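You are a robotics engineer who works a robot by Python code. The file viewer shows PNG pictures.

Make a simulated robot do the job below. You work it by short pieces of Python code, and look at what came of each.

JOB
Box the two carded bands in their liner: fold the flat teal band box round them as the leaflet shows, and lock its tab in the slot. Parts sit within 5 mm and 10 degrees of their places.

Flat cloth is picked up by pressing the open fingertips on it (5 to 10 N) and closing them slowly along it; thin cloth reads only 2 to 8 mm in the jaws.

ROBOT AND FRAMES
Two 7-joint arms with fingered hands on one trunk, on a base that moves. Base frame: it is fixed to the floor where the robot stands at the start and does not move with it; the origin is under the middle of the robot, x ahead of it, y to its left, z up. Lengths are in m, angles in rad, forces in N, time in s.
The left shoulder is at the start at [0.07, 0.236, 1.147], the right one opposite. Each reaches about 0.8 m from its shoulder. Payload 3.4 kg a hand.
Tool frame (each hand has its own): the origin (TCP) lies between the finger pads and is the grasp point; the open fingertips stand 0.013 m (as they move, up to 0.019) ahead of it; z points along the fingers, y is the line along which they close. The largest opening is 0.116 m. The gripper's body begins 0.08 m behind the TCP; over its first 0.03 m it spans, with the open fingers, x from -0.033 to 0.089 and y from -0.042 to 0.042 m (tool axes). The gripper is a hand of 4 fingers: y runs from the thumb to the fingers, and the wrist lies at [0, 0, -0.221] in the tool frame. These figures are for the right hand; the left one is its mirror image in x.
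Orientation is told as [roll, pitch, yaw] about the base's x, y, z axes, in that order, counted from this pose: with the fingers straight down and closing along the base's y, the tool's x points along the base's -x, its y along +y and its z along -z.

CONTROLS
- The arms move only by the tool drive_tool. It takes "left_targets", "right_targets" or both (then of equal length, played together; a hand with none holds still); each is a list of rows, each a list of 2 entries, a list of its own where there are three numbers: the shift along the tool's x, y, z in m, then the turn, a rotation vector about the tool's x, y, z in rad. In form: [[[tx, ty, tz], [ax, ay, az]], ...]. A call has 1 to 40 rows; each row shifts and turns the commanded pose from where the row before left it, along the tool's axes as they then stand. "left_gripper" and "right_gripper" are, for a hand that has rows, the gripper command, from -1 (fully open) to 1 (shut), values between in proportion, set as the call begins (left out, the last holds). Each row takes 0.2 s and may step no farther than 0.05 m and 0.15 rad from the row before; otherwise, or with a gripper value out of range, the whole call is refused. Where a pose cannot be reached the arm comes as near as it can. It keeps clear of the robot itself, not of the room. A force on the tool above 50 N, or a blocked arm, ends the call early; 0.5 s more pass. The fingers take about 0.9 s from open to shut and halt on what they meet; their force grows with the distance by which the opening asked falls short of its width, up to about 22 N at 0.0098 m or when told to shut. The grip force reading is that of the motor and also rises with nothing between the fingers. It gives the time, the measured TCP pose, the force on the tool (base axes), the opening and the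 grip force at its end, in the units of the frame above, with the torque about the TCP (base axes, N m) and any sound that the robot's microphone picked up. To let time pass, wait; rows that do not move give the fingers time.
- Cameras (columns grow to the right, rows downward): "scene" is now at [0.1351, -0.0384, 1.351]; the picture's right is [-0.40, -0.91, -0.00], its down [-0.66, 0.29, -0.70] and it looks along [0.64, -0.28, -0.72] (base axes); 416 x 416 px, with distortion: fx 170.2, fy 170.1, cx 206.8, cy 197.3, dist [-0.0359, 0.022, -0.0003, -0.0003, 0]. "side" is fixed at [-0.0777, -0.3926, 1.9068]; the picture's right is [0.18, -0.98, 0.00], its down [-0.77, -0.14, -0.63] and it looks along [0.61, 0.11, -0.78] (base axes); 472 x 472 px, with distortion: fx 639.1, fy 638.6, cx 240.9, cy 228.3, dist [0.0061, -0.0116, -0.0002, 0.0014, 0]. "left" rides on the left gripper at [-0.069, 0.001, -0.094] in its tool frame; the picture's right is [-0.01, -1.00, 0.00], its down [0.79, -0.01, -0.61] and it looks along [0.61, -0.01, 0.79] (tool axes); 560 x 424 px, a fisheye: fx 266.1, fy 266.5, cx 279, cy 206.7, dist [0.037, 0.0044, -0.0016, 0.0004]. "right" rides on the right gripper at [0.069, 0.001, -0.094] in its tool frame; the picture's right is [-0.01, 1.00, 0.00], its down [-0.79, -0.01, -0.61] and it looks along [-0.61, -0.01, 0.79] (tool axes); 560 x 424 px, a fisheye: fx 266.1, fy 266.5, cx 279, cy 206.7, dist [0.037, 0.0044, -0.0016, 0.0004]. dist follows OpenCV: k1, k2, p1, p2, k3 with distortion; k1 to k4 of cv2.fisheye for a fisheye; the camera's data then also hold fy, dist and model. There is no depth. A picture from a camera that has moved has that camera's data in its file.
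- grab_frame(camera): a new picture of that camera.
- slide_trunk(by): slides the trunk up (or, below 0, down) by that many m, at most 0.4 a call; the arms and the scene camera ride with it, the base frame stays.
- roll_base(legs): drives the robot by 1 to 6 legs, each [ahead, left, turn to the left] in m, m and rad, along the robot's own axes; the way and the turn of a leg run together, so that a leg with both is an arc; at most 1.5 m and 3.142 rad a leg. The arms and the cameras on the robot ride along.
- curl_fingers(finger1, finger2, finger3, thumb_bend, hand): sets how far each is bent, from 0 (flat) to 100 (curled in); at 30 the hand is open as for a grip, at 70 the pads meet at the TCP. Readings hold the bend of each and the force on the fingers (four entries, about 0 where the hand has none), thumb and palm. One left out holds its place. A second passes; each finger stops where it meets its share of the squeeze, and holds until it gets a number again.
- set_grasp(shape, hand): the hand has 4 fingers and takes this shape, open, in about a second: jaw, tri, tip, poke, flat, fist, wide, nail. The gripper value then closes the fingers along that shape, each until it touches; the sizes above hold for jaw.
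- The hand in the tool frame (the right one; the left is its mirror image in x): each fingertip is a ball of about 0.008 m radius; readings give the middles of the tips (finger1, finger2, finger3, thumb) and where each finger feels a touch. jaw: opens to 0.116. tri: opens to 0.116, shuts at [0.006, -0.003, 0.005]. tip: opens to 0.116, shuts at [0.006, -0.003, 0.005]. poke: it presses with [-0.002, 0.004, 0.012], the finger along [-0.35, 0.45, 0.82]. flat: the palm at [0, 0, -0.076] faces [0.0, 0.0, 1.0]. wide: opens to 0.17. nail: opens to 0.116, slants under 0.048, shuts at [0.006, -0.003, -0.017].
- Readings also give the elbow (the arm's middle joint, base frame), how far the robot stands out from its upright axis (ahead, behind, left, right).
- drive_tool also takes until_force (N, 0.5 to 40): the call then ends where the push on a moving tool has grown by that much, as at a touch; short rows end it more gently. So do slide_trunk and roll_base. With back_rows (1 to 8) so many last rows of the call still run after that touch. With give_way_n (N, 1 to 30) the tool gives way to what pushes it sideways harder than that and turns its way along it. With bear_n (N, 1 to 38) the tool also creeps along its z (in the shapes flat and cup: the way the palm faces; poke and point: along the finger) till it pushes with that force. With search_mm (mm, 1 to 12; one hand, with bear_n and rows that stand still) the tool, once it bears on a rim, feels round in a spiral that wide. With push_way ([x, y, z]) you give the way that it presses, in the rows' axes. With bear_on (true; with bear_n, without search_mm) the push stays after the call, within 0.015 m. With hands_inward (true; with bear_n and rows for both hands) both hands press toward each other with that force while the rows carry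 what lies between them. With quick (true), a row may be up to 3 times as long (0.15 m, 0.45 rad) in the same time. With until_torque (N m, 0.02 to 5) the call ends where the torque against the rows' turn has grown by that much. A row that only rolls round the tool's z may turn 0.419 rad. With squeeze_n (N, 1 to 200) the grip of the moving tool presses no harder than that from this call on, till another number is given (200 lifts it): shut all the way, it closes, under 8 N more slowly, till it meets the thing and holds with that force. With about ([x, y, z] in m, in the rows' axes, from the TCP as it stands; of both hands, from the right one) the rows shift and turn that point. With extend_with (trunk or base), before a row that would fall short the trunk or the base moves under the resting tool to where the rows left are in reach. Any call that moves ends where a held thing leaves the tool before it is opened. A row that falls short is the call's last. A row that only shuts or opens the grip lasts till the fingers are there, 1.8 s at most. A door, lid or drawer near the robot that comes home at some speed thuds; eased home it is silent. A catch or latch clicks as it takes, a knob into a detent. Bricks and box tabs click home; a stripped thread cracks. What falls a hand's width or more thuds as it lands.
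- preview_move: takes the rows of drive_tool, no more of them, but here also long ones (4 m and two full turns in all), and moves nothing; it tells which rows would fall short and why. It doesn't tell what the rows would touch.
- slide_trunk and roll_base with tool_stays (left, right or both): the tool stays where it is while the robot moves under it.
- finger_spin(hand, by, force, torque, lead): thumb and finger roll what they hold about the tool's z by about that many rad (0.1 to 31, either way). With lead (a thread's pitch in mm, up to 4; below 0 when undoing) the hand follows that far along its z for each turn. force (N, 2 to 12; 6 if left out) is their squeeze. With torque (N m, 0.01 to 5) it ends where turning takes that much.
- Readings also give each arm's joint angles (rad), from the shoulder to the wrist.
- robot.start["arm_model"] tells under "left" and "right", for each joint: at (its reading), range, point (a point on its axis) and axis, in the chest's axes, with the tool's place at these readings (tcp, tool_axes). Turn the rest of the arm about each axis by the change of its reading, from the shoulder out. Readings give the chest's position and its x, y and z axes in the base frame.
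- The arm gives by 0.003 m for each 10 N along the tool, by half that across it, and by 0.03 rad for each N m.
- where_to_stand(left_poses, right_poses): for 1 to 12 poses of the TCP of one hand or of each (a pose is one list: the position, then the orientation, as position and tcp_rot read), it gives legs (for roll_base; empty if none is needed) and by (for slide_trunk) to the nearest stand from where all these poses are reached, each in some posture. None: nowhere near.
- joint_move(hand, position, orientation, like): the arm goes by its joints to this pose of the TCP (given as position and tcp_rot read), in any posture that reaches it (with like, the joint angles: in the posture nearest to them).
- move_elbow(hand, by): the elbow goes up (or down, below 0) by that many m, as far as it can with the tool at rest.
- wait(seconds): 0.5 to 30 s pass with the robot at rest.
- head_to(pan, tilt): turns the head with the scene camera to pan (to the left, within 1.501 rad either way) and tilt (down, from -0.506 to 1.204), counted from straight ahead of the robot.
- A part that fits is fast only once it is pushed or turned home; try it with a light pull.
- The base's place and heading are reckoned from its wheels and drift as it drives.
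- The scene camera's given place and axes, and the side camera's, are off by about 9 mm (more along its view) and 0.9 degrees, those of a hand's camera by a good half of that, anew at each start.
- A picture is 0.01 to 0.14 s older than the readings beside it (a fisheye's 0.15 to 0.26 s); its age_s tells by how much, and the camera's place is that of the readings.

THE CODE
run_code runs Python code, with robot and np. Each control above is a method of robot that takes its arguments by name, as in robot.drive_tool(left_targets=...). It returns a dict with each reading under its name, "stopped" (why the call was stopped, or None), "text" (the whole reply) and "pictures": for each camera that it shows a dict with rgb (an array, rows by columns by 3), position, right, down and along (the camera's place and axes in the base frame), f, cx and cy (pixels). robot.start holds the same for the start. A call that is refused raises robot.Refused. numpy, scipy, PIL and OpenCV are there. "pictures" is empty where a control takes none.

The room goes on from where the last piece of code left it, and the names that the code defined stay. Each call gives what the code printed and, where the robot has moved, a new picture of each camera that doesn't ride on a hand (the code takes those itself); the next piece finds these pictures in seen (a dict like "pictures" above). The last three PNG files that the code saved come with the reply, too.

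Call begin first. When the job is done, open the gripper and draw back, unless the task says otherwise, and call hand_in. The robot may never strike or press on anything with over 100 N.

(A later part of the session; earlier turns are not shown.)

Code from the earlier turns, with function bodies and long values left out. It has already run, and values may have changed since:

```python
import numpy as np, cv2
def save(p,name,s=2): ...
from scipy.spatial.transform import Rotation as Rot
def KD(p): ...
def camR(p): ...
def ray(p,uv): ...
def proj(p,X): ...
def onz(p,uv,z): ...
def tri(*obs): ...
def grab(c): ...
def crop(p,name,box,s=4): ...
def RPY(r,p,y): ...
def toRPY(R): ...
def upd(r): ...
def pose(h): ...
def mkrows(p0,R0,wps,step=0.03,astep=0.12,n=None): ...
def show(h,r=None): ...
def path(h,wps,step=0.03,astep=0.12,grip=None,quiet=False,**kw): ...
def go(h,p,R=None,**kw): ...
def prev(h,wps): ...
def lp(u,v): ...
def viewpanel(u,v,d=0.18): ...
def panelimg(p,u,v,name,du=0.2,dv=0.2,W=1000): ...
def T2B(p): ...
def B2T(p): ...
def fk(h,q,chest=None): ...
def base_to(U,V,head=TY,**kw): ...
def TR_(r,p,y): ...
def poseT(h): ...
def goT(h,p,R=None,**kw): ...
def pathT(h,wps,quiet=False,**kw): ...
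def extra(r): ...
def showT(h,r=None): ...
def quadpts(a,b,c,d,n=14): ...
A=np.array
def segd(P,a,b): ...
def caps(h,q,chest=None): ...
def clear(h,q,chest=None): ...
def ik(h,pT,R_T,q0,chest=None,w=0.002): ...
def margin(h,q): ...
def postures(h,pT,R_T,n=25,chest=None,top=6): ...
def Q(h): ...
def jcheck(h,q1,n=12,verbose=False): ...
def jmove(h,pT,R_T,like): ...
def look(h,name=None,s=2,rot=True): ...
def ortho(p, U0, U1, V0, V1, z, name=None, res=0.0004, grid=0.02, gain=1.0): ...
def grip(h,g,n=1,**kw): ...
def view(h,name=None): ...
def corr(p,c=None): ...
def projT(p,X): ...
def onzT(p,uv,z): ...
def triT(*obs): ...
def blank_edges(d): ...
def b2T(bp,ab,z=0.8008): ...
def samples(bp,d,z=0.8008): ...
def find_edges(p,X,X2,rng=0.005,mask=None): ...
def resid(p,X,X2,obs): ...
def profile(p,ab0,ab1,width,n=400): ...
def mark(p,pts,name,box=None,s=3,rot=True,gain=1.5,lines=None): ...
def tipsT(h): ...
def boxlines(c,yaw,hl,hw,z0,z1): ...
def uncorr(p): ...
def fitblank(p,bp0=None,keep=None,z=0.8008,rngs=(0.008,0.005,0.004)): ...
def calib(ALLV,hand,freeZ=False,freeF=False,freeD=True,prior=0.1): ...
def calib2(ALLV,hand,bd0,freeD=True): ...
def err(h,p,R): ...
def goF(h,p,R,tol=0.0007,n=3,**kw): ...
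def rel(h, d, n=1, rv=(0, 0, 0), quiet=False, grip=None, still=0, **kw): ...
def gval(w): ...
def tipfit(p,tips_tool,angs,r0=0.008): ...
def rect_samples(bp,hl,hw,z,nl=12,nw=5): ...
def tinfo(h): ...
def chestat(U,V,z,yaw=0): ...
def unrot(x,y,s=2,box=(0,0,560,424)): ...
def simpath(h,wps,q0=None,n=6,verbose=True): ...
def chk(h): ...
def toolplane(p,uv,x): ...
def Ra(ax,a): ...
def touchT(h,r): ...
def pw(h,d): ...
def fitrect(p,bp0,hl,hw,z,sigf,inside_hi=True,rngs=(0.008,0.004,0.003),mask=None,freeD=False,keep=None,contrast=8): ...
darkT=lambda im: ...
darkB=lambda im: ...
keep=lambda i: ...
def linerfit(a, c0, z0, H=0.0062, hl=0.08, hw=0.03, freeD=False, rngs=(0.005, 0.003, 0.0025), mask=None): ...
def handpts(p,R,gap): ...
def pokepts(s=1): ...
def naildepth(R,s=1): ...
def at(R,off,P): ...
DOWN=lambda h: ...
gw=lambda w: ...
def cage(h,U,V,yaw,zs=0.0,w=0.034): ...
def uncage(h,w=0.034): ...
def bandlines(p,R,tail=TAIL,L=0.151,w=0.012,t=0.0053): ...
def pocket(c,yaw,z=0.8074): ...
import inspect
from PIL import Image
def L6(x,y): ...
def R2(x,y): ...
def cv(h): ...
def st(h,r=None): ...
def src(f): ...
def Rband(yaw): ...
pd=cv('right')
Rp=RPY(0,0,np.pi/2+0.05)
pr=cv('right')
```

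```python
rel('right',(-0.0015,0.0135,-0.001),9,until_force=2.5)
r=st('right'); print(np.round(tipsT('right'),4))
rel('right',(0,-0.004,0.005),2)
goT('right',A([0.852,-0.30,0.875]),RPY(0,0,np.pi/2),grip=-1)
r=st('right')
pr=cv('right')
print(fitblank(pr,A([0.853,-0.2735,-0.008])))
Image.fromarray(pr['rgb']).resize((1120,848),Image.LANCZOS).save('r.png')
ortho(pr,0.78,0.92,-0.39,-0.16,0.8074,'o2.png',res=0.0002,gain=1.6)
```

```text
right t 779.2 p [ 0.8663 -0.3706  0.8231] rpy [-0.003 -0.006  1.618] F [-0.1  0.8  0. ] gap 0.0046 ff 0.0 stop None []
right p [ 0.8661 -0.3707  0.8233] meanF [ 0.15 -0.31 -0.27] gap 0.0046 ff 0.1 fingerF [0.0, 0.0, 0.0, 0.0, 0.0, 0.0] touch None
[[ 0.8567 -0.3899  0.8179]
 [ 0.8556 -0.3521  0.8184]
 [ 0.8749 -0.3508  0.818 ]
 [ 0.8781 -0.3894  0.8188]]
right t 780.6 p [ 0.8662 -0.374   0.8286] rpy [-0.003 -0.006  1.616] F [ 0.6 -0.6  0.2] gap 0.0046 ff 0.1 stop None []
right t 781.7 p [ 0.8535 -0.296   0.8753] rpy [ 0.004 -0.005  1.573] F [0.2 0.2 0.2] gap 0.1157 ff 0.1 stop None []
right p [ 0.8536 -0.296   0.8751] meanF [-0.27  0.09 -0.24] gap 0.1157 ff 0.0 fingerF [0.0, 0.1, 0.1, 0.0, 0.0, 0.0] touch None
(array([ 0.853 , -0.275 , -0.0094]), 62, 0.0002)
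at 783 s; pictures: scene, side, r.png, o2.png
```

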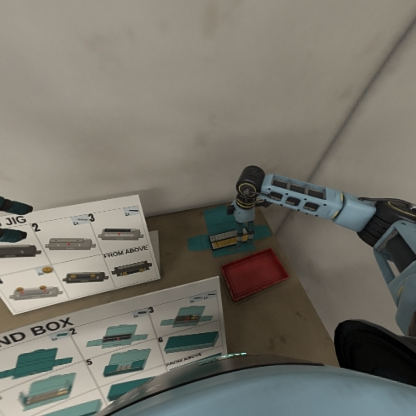

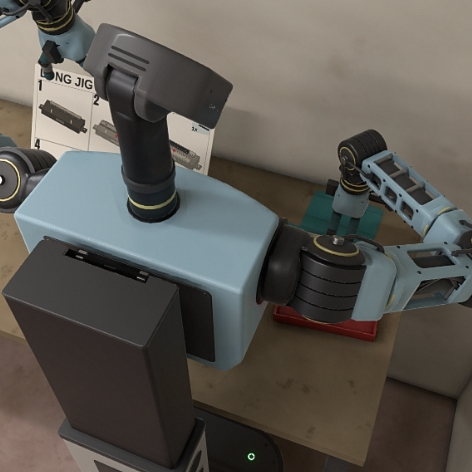

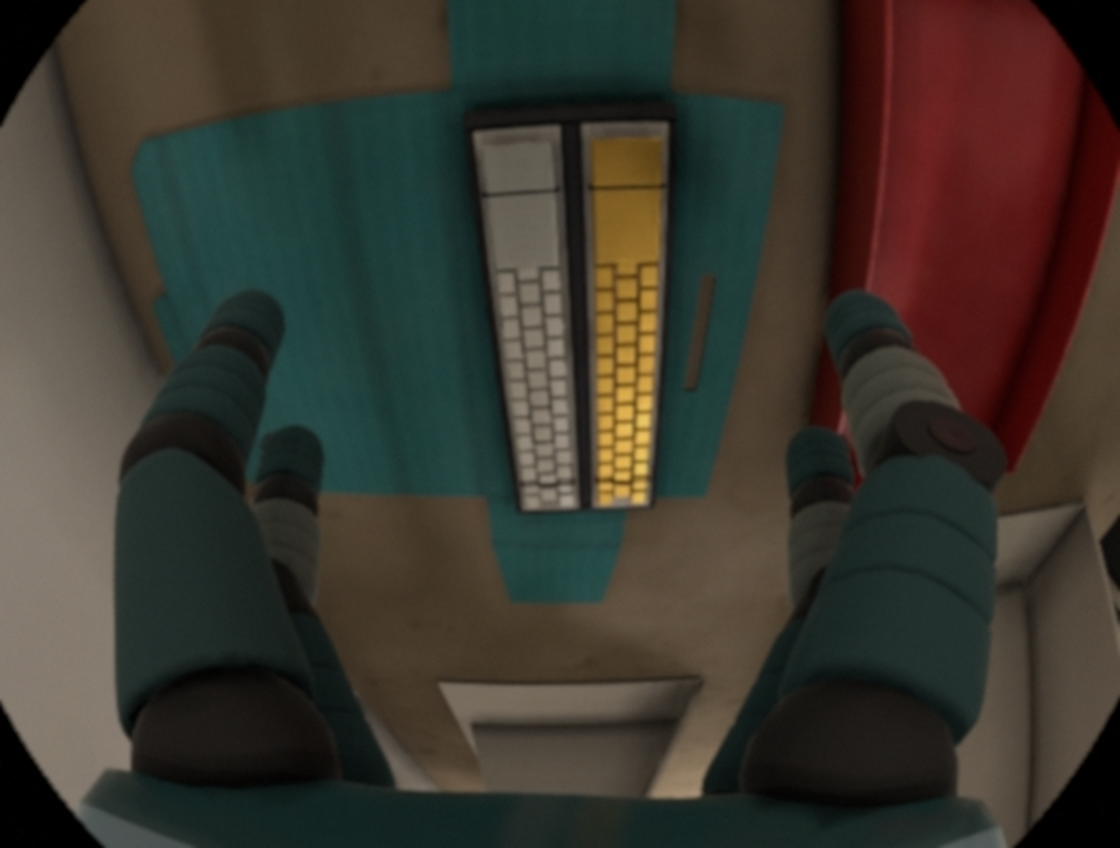

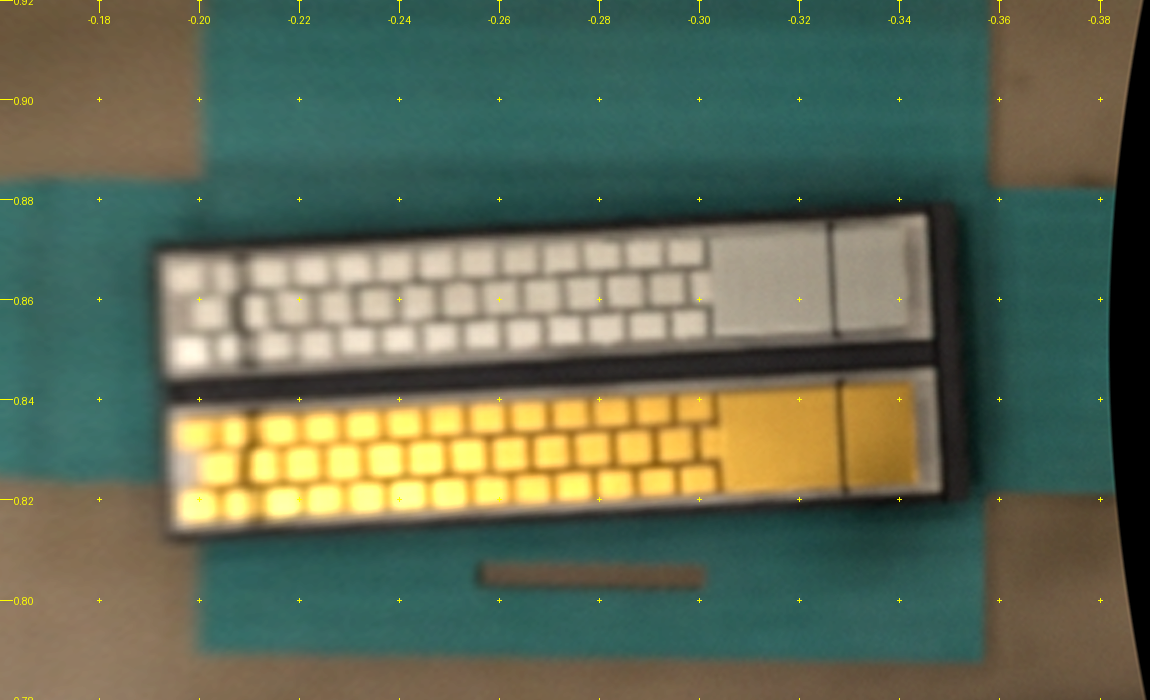

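```python
Rl=RPY(0,0,np.pi/2+0.05)
goT('right',A([0.8455,-0.272,0.84]),Rl,grip=gval(0.072))
goF('right',A([0.8455,-0.272,0.8168]),Rl,step=0.004,until_force=2.5)
print(np.round(tipsT('right'),4))
grip('right',1,6,squeeze_n=1.5)
r=st('right'); print(np.round(tipsT('right'),4))
rel('right',(0.008,-0.003,0),8,rv=(0,0,-0.059),until_force=5)
r=st('right'); print(np.round(tipsT('right'),4))
pr=cv('right')
print(fitblank(pr,A([0.853,-0.275,-0.009])))
ortho(pr,0.78,0.92,-0.39,-0.16,0.8074,'o2.png',res=0.0002,gain=1.6)
```

```text
right t 783.7 p [ 0.8459 -0.275   0.84  ] rpy [0.002 0.002 1.613] F [0.8 0.1 0.3] gap 0.0707 ff 0.1 stop None []
right t 787.3 p [ 0.846  -0.2706  0.8172] rpy [-0.004  0.001  1.622] F [ 0.3 -0.2  0.3] gap 0.073 ff 0.0 stop None []
[[ 0.8046 -0.2912  0.8125]
 [ 0.8025 -0.2537  0.8119]
 [ 0.8893 -0.2494  0.8128]
 [ 0.8911 -0.2878  0.8123]]
right t 789.4 p [ 0.8458 -0.2719  0.8178] rpy [-0.004  0.001  1.622] F [ 0.1 -1.2  1.6] gap 0.0545 ff 1.9 stop None ['left_mean force: [-0.07, -0.11, 0.09]', 'right_mean force: [-0.23, -0.1, 0.73]', 'right_touch: [[0.0196, 0.0297, 0.0085], [-0.0199, 0.0299, 0.0093], [-0.019, -0.0298, 0.0088], [0.019, -0.0301, 0.0091]]']
right p [ 0.8458 -0.2719  0.8178] meanF [-0.67 -0.06  1.41] gap 0.0545 ff 2.0 fingerF [1.1, 1.1, 1.3, 0.1, 0.9, 0.0] touch [[0.0195, 0.0298, 0.0088], [-0.0194, 0.0298, 0.0087], [-0.0193, -0.0299, 0.0091], [0.019, -0.0297, 0.0085]]
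[[ 0.8117 -0.2927  0.8131]
 [ 0.8092 -0.2548  0.8125]
 [ 0.8802 -0.2505  0.813 ]
 [ 0.8817 -0.2891  0.8137]]
right t 792.0 p [ 0.8523 -0.2731  0.8183] rpy [0.003 0.001 1.56 ] F [-1.1  0.9  1.1] gap 0.0545 ff 1.3 stop None ['right_touch: [[0.0179, 0.0302, 0.0093], [-0.0185, 0.0307, 0.0093], [-0.0178, -0.0292, 0.0092], [0.0196, -0.0296, 0.0091]]']
right p [ 0.8523 -0.2732  0.8183] meanF [-0.64  1.14  1.95] gap 0.0545 ff 1.5 fingerF [0.9, 1.2, 0.9, 0.0, 1.2, 0.1] touch [[0.0186, 0.0295, 0.009], [-0.019, 0.0316, 0.0088], [-0.0176, -0.0294, 0.0088], [0.0188, -0.0288, 0.0091]]
[[ 0.8169 -0.2918  0.8138]
 [ 0.8168 -0.2538  0.8133]
 [ 0.8879 -0.2539  0.8133]
 [ 0.8869 -0.2926  0.8139]]
(array([ 0.8533, -0.2738, -0.0152]), 32, 0.00064)
at 793 s; pictures: scene, side, o2.png
```

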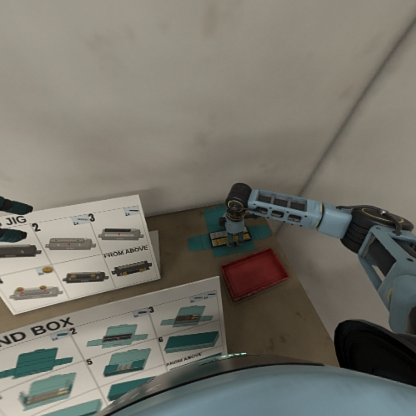

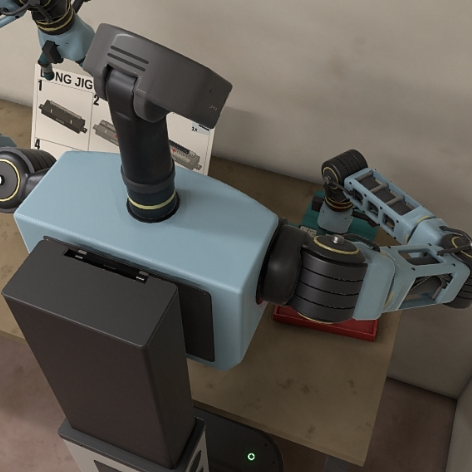

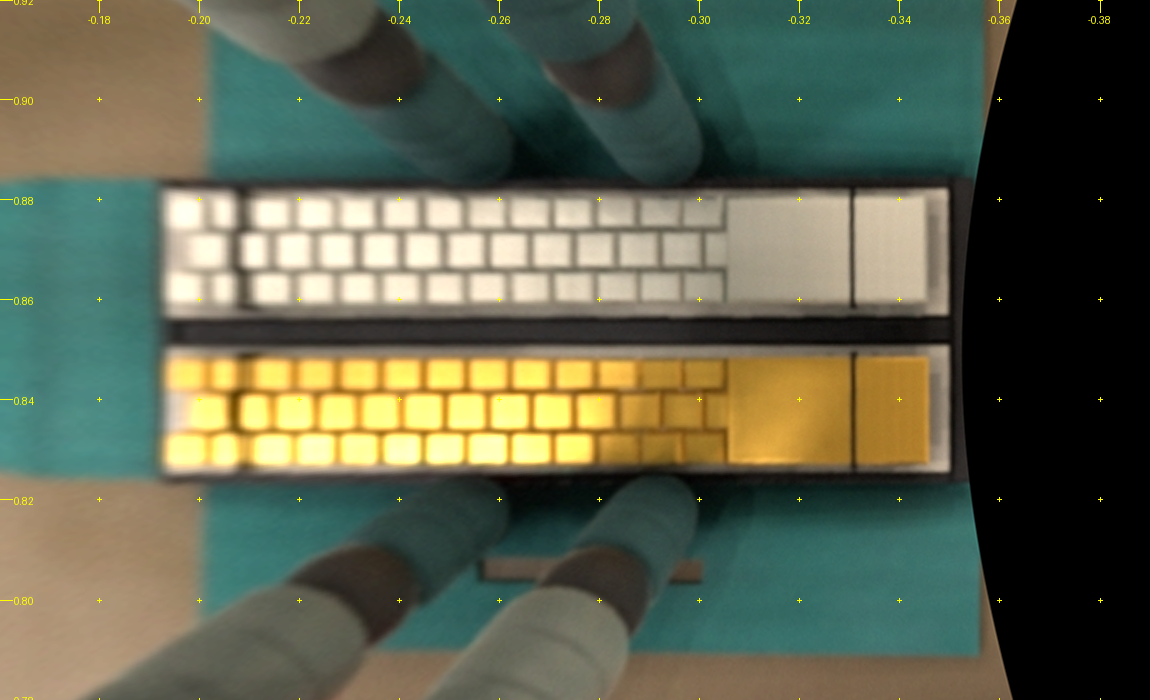

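```python
rel('right',(0.0,-0.0017,0),4,rv=(0,0,-0.014),until_force=5)
grip('right',gval(0.07),3,squeeze_n=200)
rel('right',(0,0,0.02),3)
goT('right',A([0.853,-0.26,0.89]),RPY(0,0,np.pi/2),grip=-1)
r=st('right')
pr=cv('right')
bp,n,e=fitblank(pr,A([0.853,-0.275,-0.009])); print(bp,n,e); BP=bp
ortho(pr,0.78,0.92,-0.39,-0.16,0.8074,'o2.png',res=0.0002,gain=1.6)
ortho(pr,0.78,0.92,-0.39,-0.16,0.8008,'o.png',res=0.0002,gain=1.6)
```

```text
right t 794.6 p [ 0.853  -0.2747  0.8178] rpy [-0.004 -0.006  1.546] F [-0.6  0.5  2.1] gap 0.0546 ff 2.0 stop None ['right_touch: [[0.0181, 0.0314, 0.0091], [-0.0182, 0.0311, 0.0091], [-0.018, -0.0293, 0.0093], [0.0179, -0.0298, 0.0091]]']
right t 795.9 p [ 0.8536 -0.2764  0.8165] rpy [-0.004 -0.004  1.544] F [-0.6 -0.1 -0.4] gap 0.0695 ff 0.1 stop None ['left_mean force: [-0.1, -0.13, 0.1]', 'right_mean force: [-0.18, 0.4, 0.61]']
right t 797.1 p [ 0.8523 -0.2749  0.836 ] rpy [-0.004 -0.004  1.546] F [-1.   0.3  0.2] gap 0.0695 ff 0.2 stop None []
right t 798.0 p [ 0.8541 -0.2613  0.8887] rpy [0.005 0.003 1.571] F [ 0.1  0.  -0.4] gap 0.1153 ff 0.1 stop None []
right p [ 0.8541 -0.261   0.8888] meanF [ 0.2  -0.2   0.02] gap 0.1153 ff 0.0 fingerF [0.0, 0.1, 0.1, 0.0, 0.0, 0.1] touch None
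[ 0.8527 -0.2745 -0.0107] 49 0.0003
at 799 s; pictures: scene, side, o2.png, o.png
```

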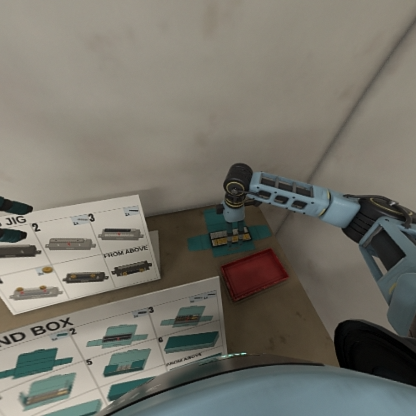

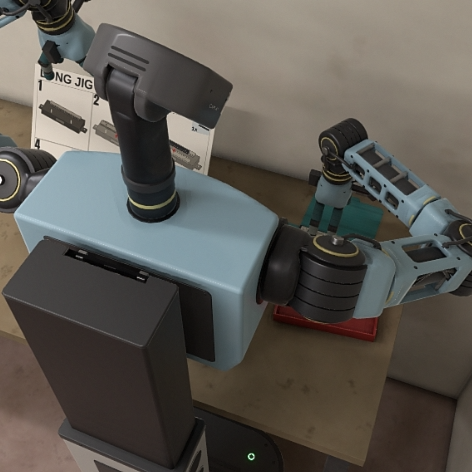

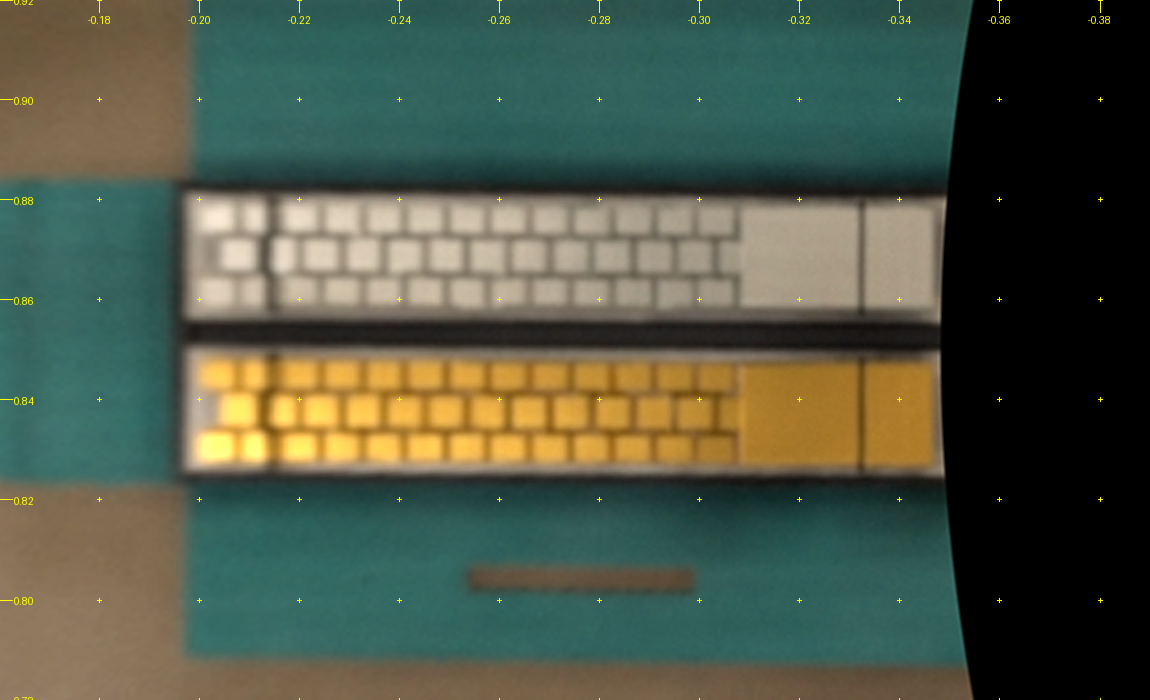

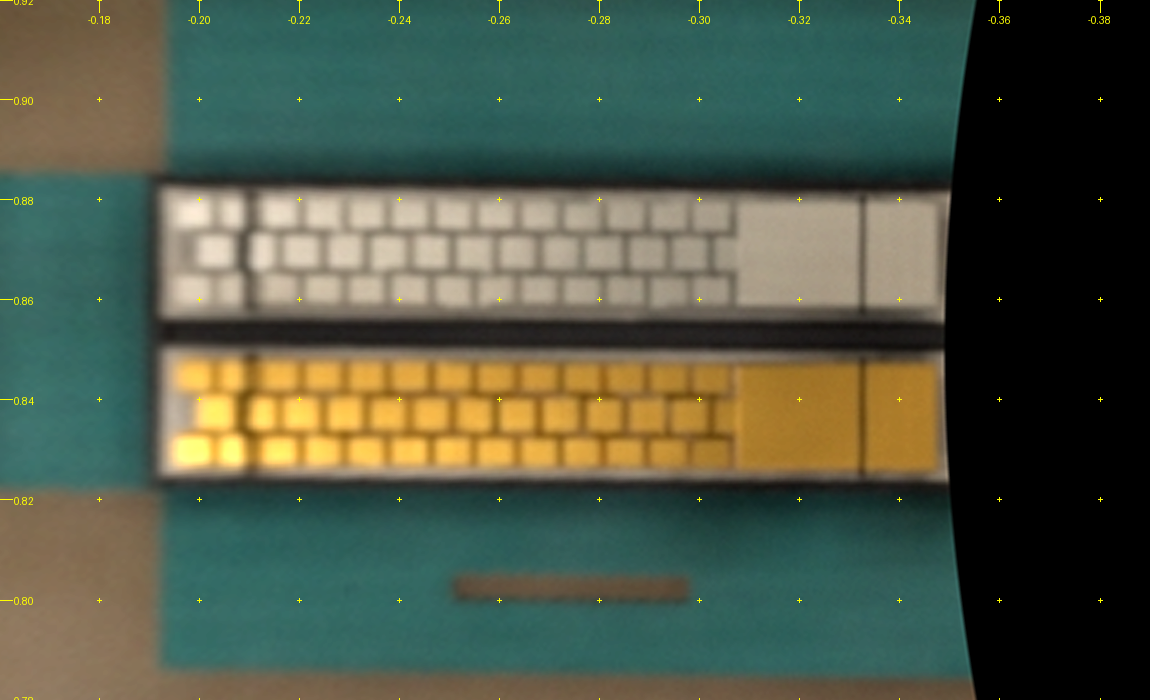

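```python
Rs=RPY(0,0,np.pi/2-0.01)
goT('right',A([0.8693,-0.2227,0.84]),Rs,grip=-1)
goF('right',A([0.8693,-0.2227,0.822]),Rs,step=0.005)
rel('right',(0,0,-0.010),8,until_force=2)
r=grip('right',-1,4,bear_n=5)
print(np.round(tipsT('right'),4))
rel('right',(0,-0.06,0),12,bear_n=5)
r=st('right')
pr=cv('right')
print(fitblank(pr,BP+A([0,-0.06,0])))
Image.fromarray(pr['rgb']).resize((1120,848),Image.LANCZOS).save('r.png')
```

```text
right t 800.4 p [ 0.8709 -0.2227  0.8434] rpy [-0.001  0.005  1.561] F [-0.1 -0.4 -0.3] gap 0.1152 ff 0.1 stop None []
right t 803.0 p [ 0.8698 -0.2237  0.8219] rpy [-0.001  0.004  1.561] F [-0.6 -0.  -0.6] gap 0.1152 ff 0.0 stop None []
right t 805.2 p [ 0.8679 -0.2229  0.8132] rpy [-0.001  0.004  1.561] F [0.5 1.2 1.5] gap 0.1152 ff 0.0 stop None ['right_touch: [[0.0189, 0.0664, 0.0119], [-0.0193, 0.0658, 0.0119], [-0.0191, -0.0657, 0.0119], -]']
right t 806.3 p [ 0.8681 -0.2226  0.8127] rpy [-0.001  0.004  1.561] F [-0.7 -0.6  4.6] gap 0.1156 ff 0.0 stop None ['left_mean force: [-0.09, -0.06, -0.05]', 'right_mean force: [-0.17, -0.19, 2.54]', 'right_touch: [[0.0189, 0.0656, 0.0116], [-0.0186, 0.0659, 0.0114], [-0.0192, -0.0655, 0.0103], [0.019, -0.0662, 0.0125]]']
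[[ 0.802  -0.2411  0.8086]
 [ 0.8026 -0.2034  0.8078]
 [ 0.9346 -0.2041  0.8094]
 [ 0.9338 -0.2421  0.808 ]]
right t 809.3 p [ 0.8691 -0.2802  0.8129] rpy [0.001 0.    1.564] F [1.  3.  5.9] gap 0.1156 ff 0.0 stop None ['right_touch: [[0.019, 0.0661, 0.0115], [-0.0196, 0.0663, 0.0117], [-0.0196, -0.0666, 0.0109], [0.0186, -0.0658, 0.0103]]']
right p [ 0.8692 -0.2803  0.813 ] meanF [0.56 2.58 5.29] gap 0.1156 ff 0.0 fingerF [1.7, 0.5, 1.8, 0.1, 1.6, 0.0] touch [[0.019, 0.0664, 0.0116], [-0.0187, 0.0656, 0.0121], [-0.0192, -0.066, 0.0113], [0.0197, -0.0658, 0.0123]]
(array([ 0.8529, -0.3295, -0.0095]), 30, 0.00052)
at 810 s; pictures: scene, side, r.png
```

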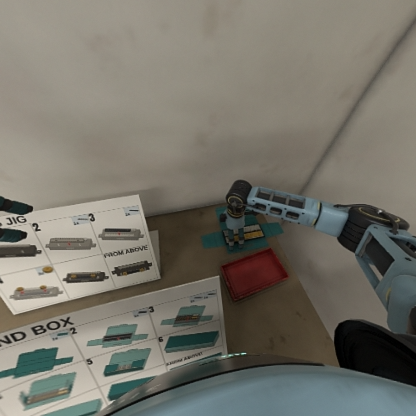

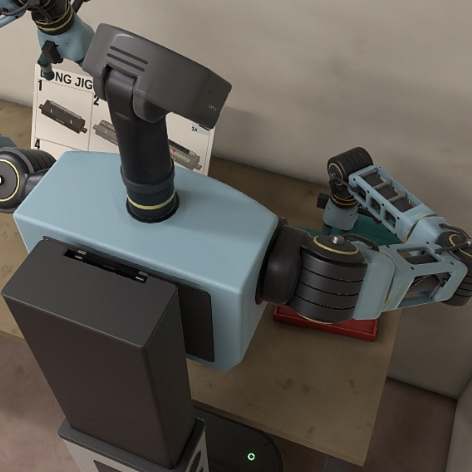

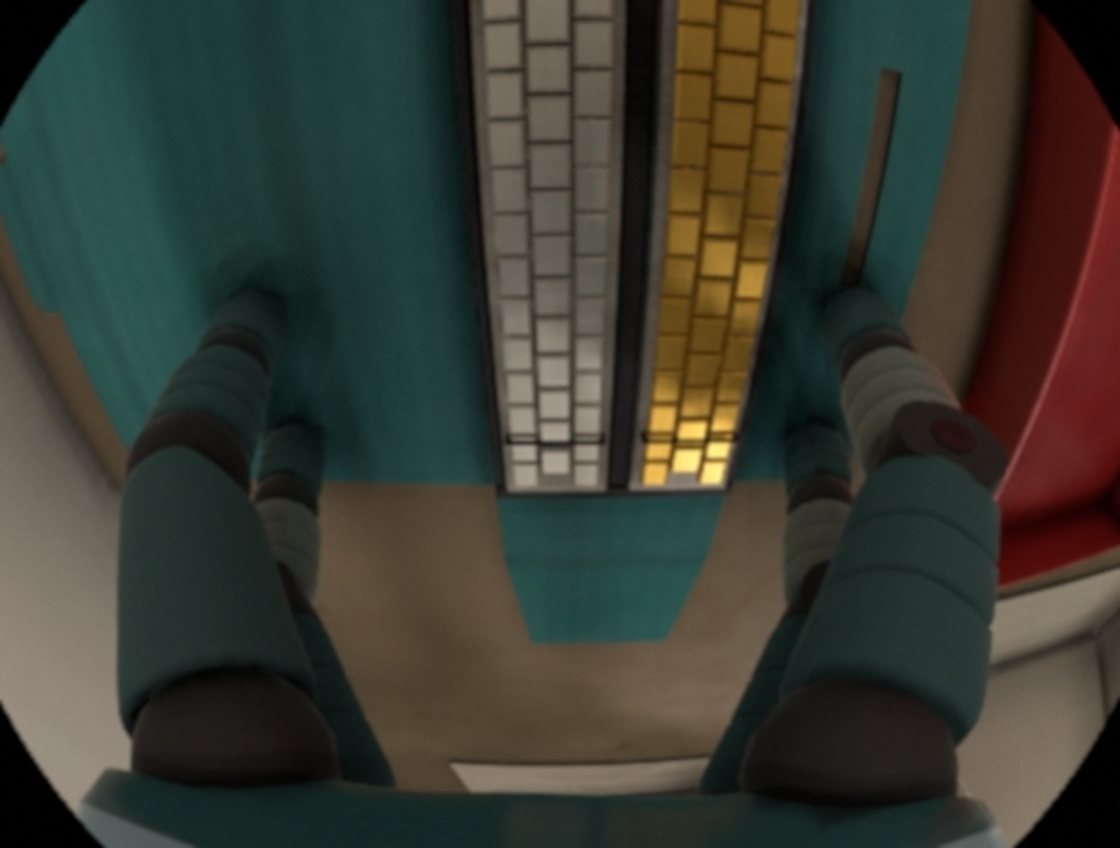

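```python
rel('right',(0,-0.072,0),14,bear_n=5)
rel('right',(0,0.001,0.02),4)
goT('right',A([0.865,-0.46,0.875]),Rs)
r=st('right'); print(r['right_joint angles'], B2T(A(r['right_elbow'])), r['stands out'])
pr=cv('right')
print(fitblank(pr,BP+A([0,-0.127,0])))
Image.fromarray(pr['rgb']).resize((1120,848),Image.LANCZOS).save('r.png')
ortho(pr,0.74,1.04,-0.59,-0.22,0.8008,'o.png',res=0.00035,gain=1.4)
```

```text
right t 813.6 p [ 0.8693 -0.3523  0.8131] rpy [0.003 0.    1.564] F [-0.9  2.   4.3] gap 0.1151 ff 0.0 stop None ['right_touch: [[0.0193, 0.0666, 0.0121], -, [-0.0187, -0.0663, 0.0109], [0.0186, -0.0663, 0.0106]]']
right t 814.9 p [ 0.869  -0.3521  0.8321] rpy [0.003 0.002 1.564] F [ 0.3  0.2 -0.7] gap 0.1157 ff 0.0 stop None []
right t 816.3 p [ 0.863  -0.4625  0.8733] rpy [0.003 0.    1.564] F [-0.5  0.4  1.1] gap 0.1157 ff 0.1 stop None []
right p [ 0.8629 -0.4625  0.8733] meanF [0.37 0.28 0.15] gap 0.1157 ff 0.1 fingerF [0.0, 0.1, 0.1, 0.0, 0.1, 0.0] touch None
[0.949, 1.211, -1.178, 1.733, -1.808, 1.415, 0.506] [ 0.5899 -0.5786  1.1491] [0.528, 0.263, 0.562, 0.551]
(array([ 0.8532, -0.3976, -0.0117]), 62, 0.00024)
at 817 s; pictures: scene, side, r.png, o.png
```

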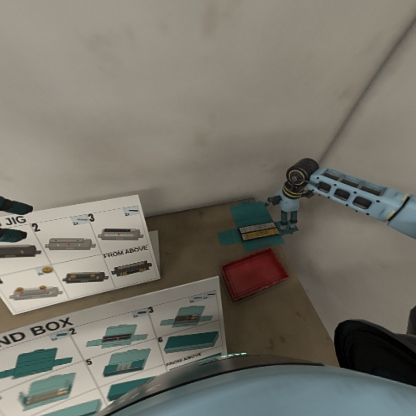

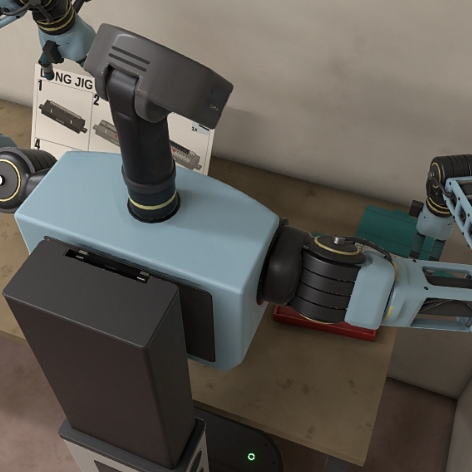

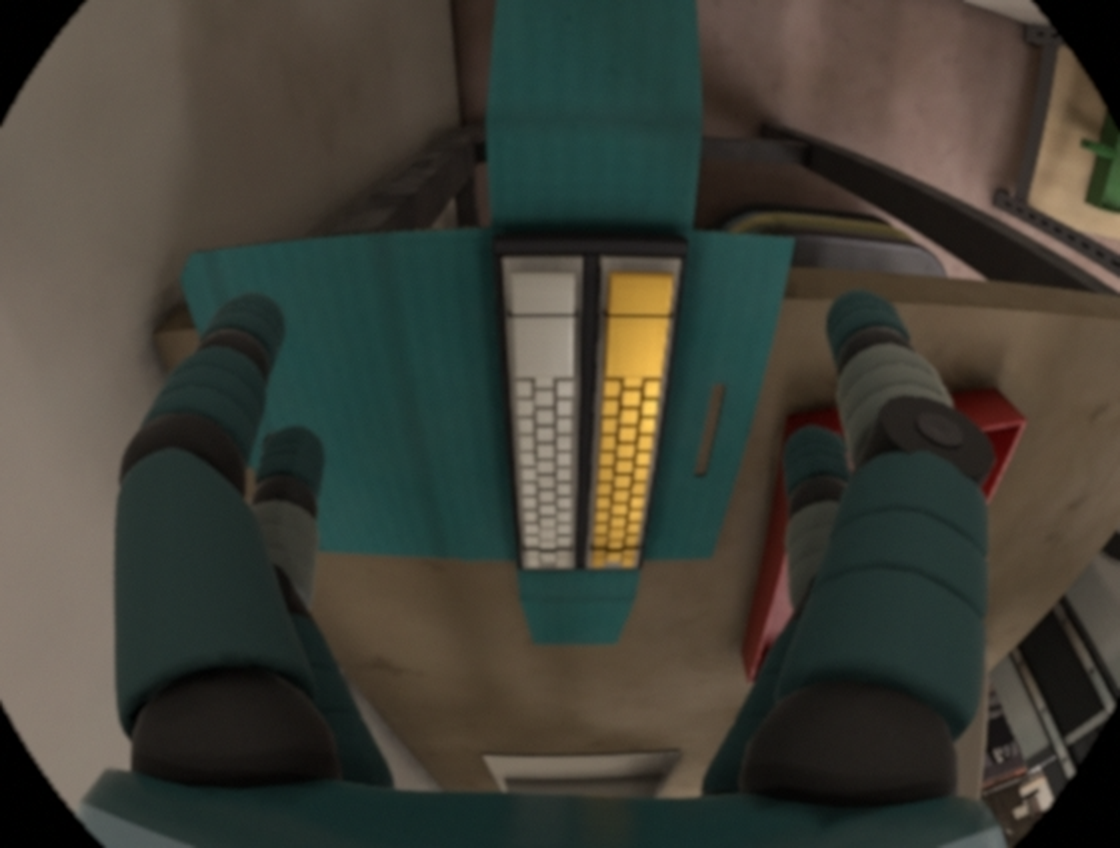

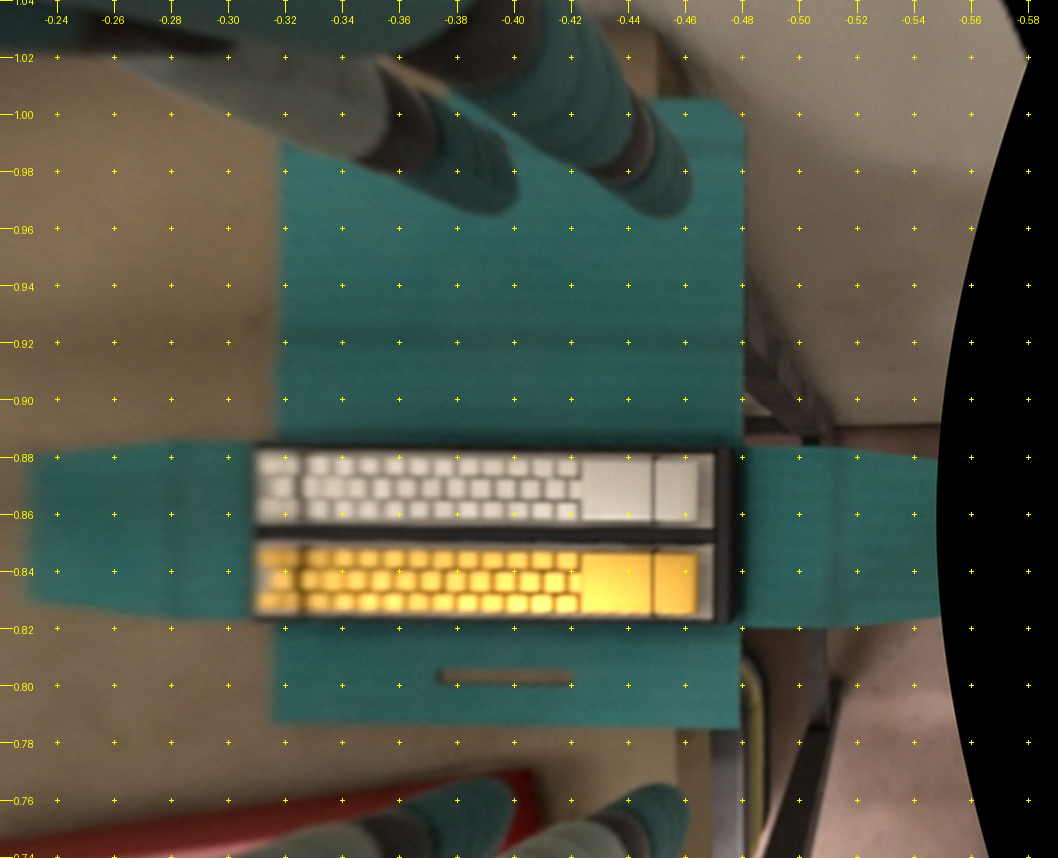

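```python
BP=A([0.8532,-0.3976,-0.0117])
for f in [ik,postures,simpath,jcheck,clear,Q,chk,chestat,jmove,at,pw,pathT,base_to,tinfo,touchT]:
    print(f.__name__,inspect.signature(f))
for f in [ik,postures,simpath,jcheck,clear,chk,chestat,at,pathT]: src(f); print()
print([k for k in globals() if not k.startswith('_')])
```

```text
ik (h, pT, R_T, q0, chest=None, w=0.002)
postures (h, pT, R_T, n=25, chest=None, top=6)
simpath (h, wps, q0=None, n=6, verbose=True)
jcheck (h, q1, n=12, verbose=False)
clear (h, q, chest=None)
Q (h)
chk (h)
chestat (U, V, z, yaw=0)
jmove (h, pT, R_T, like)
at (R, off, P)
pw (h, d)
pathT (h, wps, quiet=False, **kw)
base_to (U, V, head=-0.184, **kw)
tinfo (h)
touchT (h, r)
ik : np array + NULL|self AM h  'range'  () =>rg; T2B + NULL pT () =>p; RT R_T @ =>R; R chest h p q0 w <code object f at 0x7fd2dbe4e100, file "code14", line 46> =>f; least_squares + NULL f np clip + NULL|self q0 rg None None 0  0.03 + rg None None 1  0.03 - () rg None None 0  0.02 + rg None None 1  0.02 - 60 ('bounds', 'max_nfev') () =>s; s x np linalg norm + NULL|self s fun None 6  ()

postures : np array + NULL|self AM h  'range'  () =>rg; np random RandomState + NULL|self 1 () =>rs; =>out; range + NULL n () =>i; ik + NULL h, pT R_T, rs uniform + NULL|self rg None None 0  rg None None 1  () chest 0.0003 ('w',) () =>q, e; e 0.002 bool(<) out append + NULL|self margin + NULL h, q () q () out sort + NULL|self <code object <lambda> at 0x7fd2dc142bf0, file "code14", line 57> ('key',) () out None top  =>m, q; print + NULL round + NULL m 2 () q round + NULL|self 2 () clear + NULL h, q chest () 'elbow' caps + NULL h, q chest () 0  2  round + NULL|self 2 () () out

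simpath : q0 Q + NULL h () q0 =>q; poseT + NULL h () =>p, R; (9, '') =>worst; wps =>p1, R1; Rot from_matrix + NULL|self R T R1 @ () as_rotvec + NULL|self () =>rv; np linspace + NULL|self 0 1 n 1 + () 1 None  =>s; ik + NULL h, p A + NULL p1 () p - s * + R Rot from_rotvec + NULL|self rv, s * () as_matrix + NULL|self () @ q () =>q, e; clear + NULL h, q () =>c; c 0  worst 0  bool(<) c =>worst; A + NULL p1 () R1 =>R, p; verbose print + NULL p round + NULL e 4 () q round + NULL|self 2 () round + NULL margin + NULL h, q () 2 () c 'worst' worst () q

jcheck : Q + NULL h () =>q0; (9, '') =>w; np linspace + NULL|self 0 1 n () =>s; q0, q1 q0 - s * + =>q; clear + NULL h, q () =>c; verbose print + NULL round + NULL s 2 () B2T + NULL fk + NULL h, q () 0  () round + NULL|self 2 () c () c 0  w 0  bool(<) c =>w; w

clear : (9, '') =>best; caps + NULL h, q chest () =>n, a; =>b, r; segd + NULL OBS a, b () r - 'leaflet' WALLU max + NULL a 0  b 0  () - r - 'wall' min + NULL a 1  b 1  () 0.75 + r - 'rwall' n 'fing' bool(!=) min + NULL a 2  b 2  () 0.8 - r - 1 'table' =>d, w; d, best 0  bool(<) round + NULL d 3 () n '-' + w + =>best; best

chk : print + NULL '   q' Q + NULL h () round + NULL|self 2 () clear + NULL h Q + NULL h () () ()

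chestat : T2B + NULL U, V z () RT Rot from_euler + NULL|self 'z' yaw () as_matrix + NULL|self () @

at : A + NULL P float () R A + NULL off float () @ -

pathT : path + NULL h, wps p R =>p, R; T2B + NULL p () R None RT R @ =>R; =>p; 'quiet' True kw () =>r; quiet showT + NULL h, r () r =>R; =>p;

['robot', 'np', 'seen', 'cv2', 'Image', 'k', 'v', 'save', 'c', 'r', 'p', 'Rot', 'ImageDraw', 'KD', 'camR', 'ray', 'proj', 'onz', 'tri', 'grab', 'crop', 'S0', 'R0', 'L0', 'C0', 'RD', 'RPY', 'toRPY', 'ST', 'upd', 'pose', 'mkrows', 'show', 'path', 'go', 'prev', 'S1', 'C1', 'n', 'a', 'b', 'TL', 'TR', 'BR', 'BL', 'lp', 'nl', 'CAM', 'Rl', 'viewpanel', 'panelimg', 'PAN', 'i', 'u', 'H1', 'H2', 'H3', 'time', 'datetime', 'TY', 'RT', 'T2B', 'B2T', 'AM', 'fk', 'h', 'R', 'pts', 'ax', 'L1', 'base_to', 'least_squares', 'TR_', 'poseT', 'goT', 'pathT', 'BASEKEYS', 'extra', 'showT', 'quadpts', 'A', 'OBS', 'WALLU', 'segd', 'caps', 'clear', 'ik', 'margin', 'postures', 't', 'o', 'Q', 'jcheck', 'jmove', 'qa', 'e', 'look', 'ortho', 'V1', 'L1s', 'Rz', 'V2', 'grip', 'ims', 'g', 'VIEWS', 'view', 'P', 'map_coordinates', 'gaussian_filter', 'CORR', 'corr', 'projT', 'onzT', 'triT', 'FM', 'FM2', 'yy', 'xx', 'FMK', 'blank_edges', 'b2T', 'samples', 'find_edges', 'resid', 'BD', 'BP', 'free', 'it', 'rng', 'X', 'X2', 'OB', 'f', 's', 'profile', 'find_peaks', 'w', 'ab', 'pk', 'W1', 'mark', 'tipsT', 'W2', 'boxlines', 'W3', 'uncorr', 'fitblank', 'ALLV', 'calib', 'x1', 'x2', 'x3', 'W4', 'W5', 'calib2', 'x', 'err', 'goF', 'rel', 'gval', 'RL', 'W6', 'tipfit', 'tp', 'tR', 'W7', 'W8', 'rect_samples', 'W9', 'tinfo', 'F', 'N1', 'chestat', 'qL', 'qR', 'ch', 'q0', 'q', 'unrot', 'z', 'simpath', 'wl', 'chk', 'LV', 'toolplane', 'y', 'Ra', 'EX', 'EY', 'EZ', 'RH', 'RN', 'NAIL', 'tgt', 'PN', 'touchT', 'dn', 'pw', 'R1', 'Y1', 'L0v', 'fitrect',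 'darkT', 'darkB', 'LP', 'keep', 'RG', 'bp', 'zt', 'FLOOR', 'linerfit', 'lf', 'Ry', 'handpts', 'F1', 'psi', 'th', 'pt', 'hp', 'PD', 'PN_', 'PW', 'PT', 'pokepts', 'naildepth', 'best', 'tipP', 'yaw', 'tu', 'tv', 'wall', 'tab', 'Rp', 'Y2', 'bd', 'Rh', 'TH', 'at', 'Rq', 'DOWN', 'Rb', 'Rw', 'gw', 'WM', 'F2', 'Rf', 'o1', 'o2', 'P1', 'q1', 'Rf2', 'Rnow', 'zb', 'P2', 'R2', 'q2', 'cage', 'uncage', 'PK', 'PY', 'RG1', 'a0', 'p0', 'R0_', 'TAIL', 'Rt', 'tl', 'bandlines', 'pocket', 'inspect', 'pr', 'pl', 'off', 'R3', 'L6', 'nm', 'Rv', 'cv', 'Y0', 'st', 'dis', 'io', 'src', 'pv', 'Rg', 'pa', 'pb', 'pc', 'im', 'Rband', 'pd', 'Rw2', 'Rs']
at 817 s; pictures: none, as the robot has not moved
```

```python
def Rpoke(h,az,phi,rho=0.0):
    t=A([-0.35 if h=='right' else 0.35,0.45,0.82]); t/=np.linalg.norm(t)
    n=A([0,0,1.0])-t*t[2]; n/=np.linalg.norm(n)
    d=A([np.sin(phi)*np.cos(az),np.sin(phi)*np.sin(az),-np.cos(phi)])
    m=A([-np.cos(phi)*np.cos(az),-np.cos(phi)*np.sin(az),-np.sin(phi)])
    m=Rot.from_rotvec(d*rho).as_matrix()@m
    return np.stack([d,m,np.cross(d,m)],1)@np.stack([t,n,np.cross(t,n)],1).T
r=upd(robot.slide_trunk(by=0.09)); print(r['chest position'],poseT('left')[0],poseT('right')[0])
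r=upd(robot.set_grasp(shape='poke',hand='left')); print(r['left_fingertips'])
RLp=Rpoke('left',-np.pi/2,1.08); print(np.round(RLp,2), toRPY(RLp) if callable(toRPY) else None)
wl=[(A([0.77,-0.05,1.25]),RPY(0,-0.15,1.0)),(A([0.82,-0.19,1.10]),Rpoke('left',-np.pi/2,0.8)),(A([0.853,-0.21,0.90]),RLp),(A([0.853,-0.24,0.815]),RLp),(A([0.853,-0.33,0.89]),RLp)]
q=simpath('left',wl)
```

```text
[0.3885, -0.1715, 1.3022] [0.7224 0.1687 1.3153] [ 0.8628 -0.4618  0.9623]
[[-0.0192, 0.0118, -0.0176], [0.0187, 0.0119, -0.0171], [0.0192, -0.0105, -0.0187], [-0.0032, 0.0018, 0.006]]
[[ 0.79 -0.61  0.  ]
 [-0.55 -0.7  -0.46]
 [ 0.28  0.36 -0.89]] [0.3835 0.2832 2.5359]
[ 0.77 -0.05  1.25] 0.0 [ 2.27  0.39 -1.72  1.89 -1.02  1.63  0.85] 0.38 (np.float64(0.199), 'wrist-wall') worst (np.float64(0.199), 'wrist-wall')
[ 0.82 -0.19  1.1 ] 0.0 [ 2.06  0.03 -2.03  1.59 -0.99  0.99  2.22] 0.43 (np.float64(0.132), 'wrist-wall') worst (np.float64(0.132), 'wrist-wall')
[ 0.853 -0.21   0.9  ] 0.0 [ 1.52  0.01 -2.2   1.31 -1.17  0.51  1.98] 0.36 (np.float64(0.043), 'wrist-leaflet') worst (np.float64(0.043), 'wrist-leaflet')
[ 0.853 -0.24   0.815] 0.0 [ 1.2  -0.17 -2.17  0.86 -1.14  0.54  1.75] 0.23 (np.float64(0.038), 'fore-leaflet') worst (np.float64(0.036), 'fore-leaflet')
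[ 0.853 -0.33   0.89 ] 0.0005 [ 1.12 -0.38 -1.74  0.64 -1.55  0.84  1.86] 0.02 (np.float64(0.073), 'upper-leaflet') worst (np.float64(0.036), 'fore-leaflet')
at 821 s; pictures: scene, side
```

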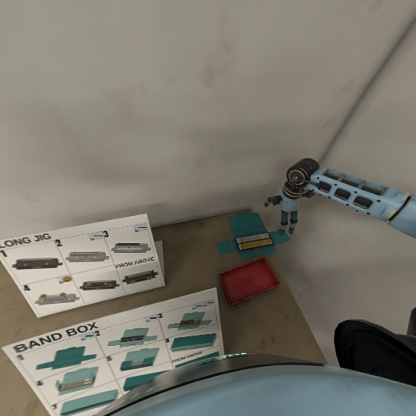

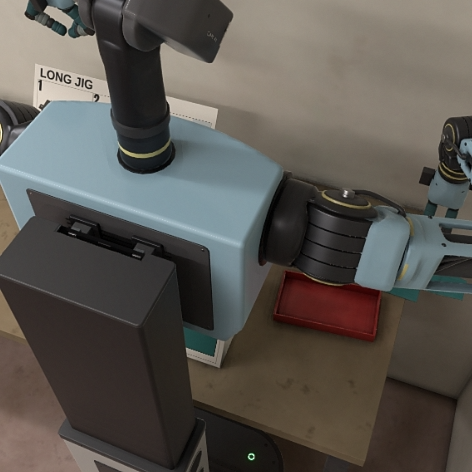

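```python
goT('right',A([0.82,-0.40,0.93]),Rs)
r=base_to(0.448,-0.122)
r=st('right'); print(r['chest position'])
pr=cv('right')
bp,n,e=fitblank(pr,BP); print(bp,n,e); BP=bp
q=simpath('left',wl)
Image.fromarray(pr['rgb']).resize((1120,848),Image.LANCZOS).save('r.png')
```

```text
right t 821.8 p [ 0.8218 -0.4017  0.9311] rpy [-0.     0.001  1.555] F [-0.7  0.4 -0.4] gap 0.1157 ff 0.0 stop None []
base [ 0.4441 -0.1229] -0.18 None [0.485, 0.263, 0.563, 0.55]
right p [ 0.8581 -0.4259  0.9319] meanF [-0.14 -0.16 -0.23] gap 0.1157 ff 0.1 fingerF [0.1, 0.0, 0.0, 0.1, 0.0, 0.1] touch None
[0.4216, -0.2016, 1.302]
[ 0.8518 -0.3966 -0.0093] 68 0.00024
[ 0.77 -0.05  1.25] 0.0 [ 2.33  0.5  -1.7   2.06 -0.96  1.61  0.92] 0.39 (np.float64(0.195), 'upper-leaflet') worst (np.float64(0.195), 'upper-leaflet')
[ 0.82 -0.19  1.1 ] 0.0 [ 2.16  0.11 -2.06  1.82 -1.    0.9   2.31] 0.51 (np.float64(0.131), 'wrist-wall') worst (np.float64(0.131), 'wrist-wall')
[ 0.853 -0.21   0.9  ] 0.0 [ 1.64  0.05 -2.33  1.55 -1.28  0.36  2.19] 0.24 (np.float64(0.044), 'fore-leaflet') worst (np.float64(0.044), 'fore-leaflet')
[ 0.853 -0.24   0.815] 0.0 [ 1.33 -0.09 -2.32  1.19 -1.26  0.37  2.03] 0.25 (np.float64(0.029), 'fore-leaflet') worst (np.float64(0.029), 'fore-leaflet')
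[ 0.853 -0.33   0.89 ] 0.0 [ 1.43 -0.3  -2.2   1.06 -1.2   0.54  2.11] 0.1 (np.float64(0.1), 'wrist-wall') worst (np.float64(0.029), 'fore-leaflet')
at 825 s; pictures: scene, side, r.png
```

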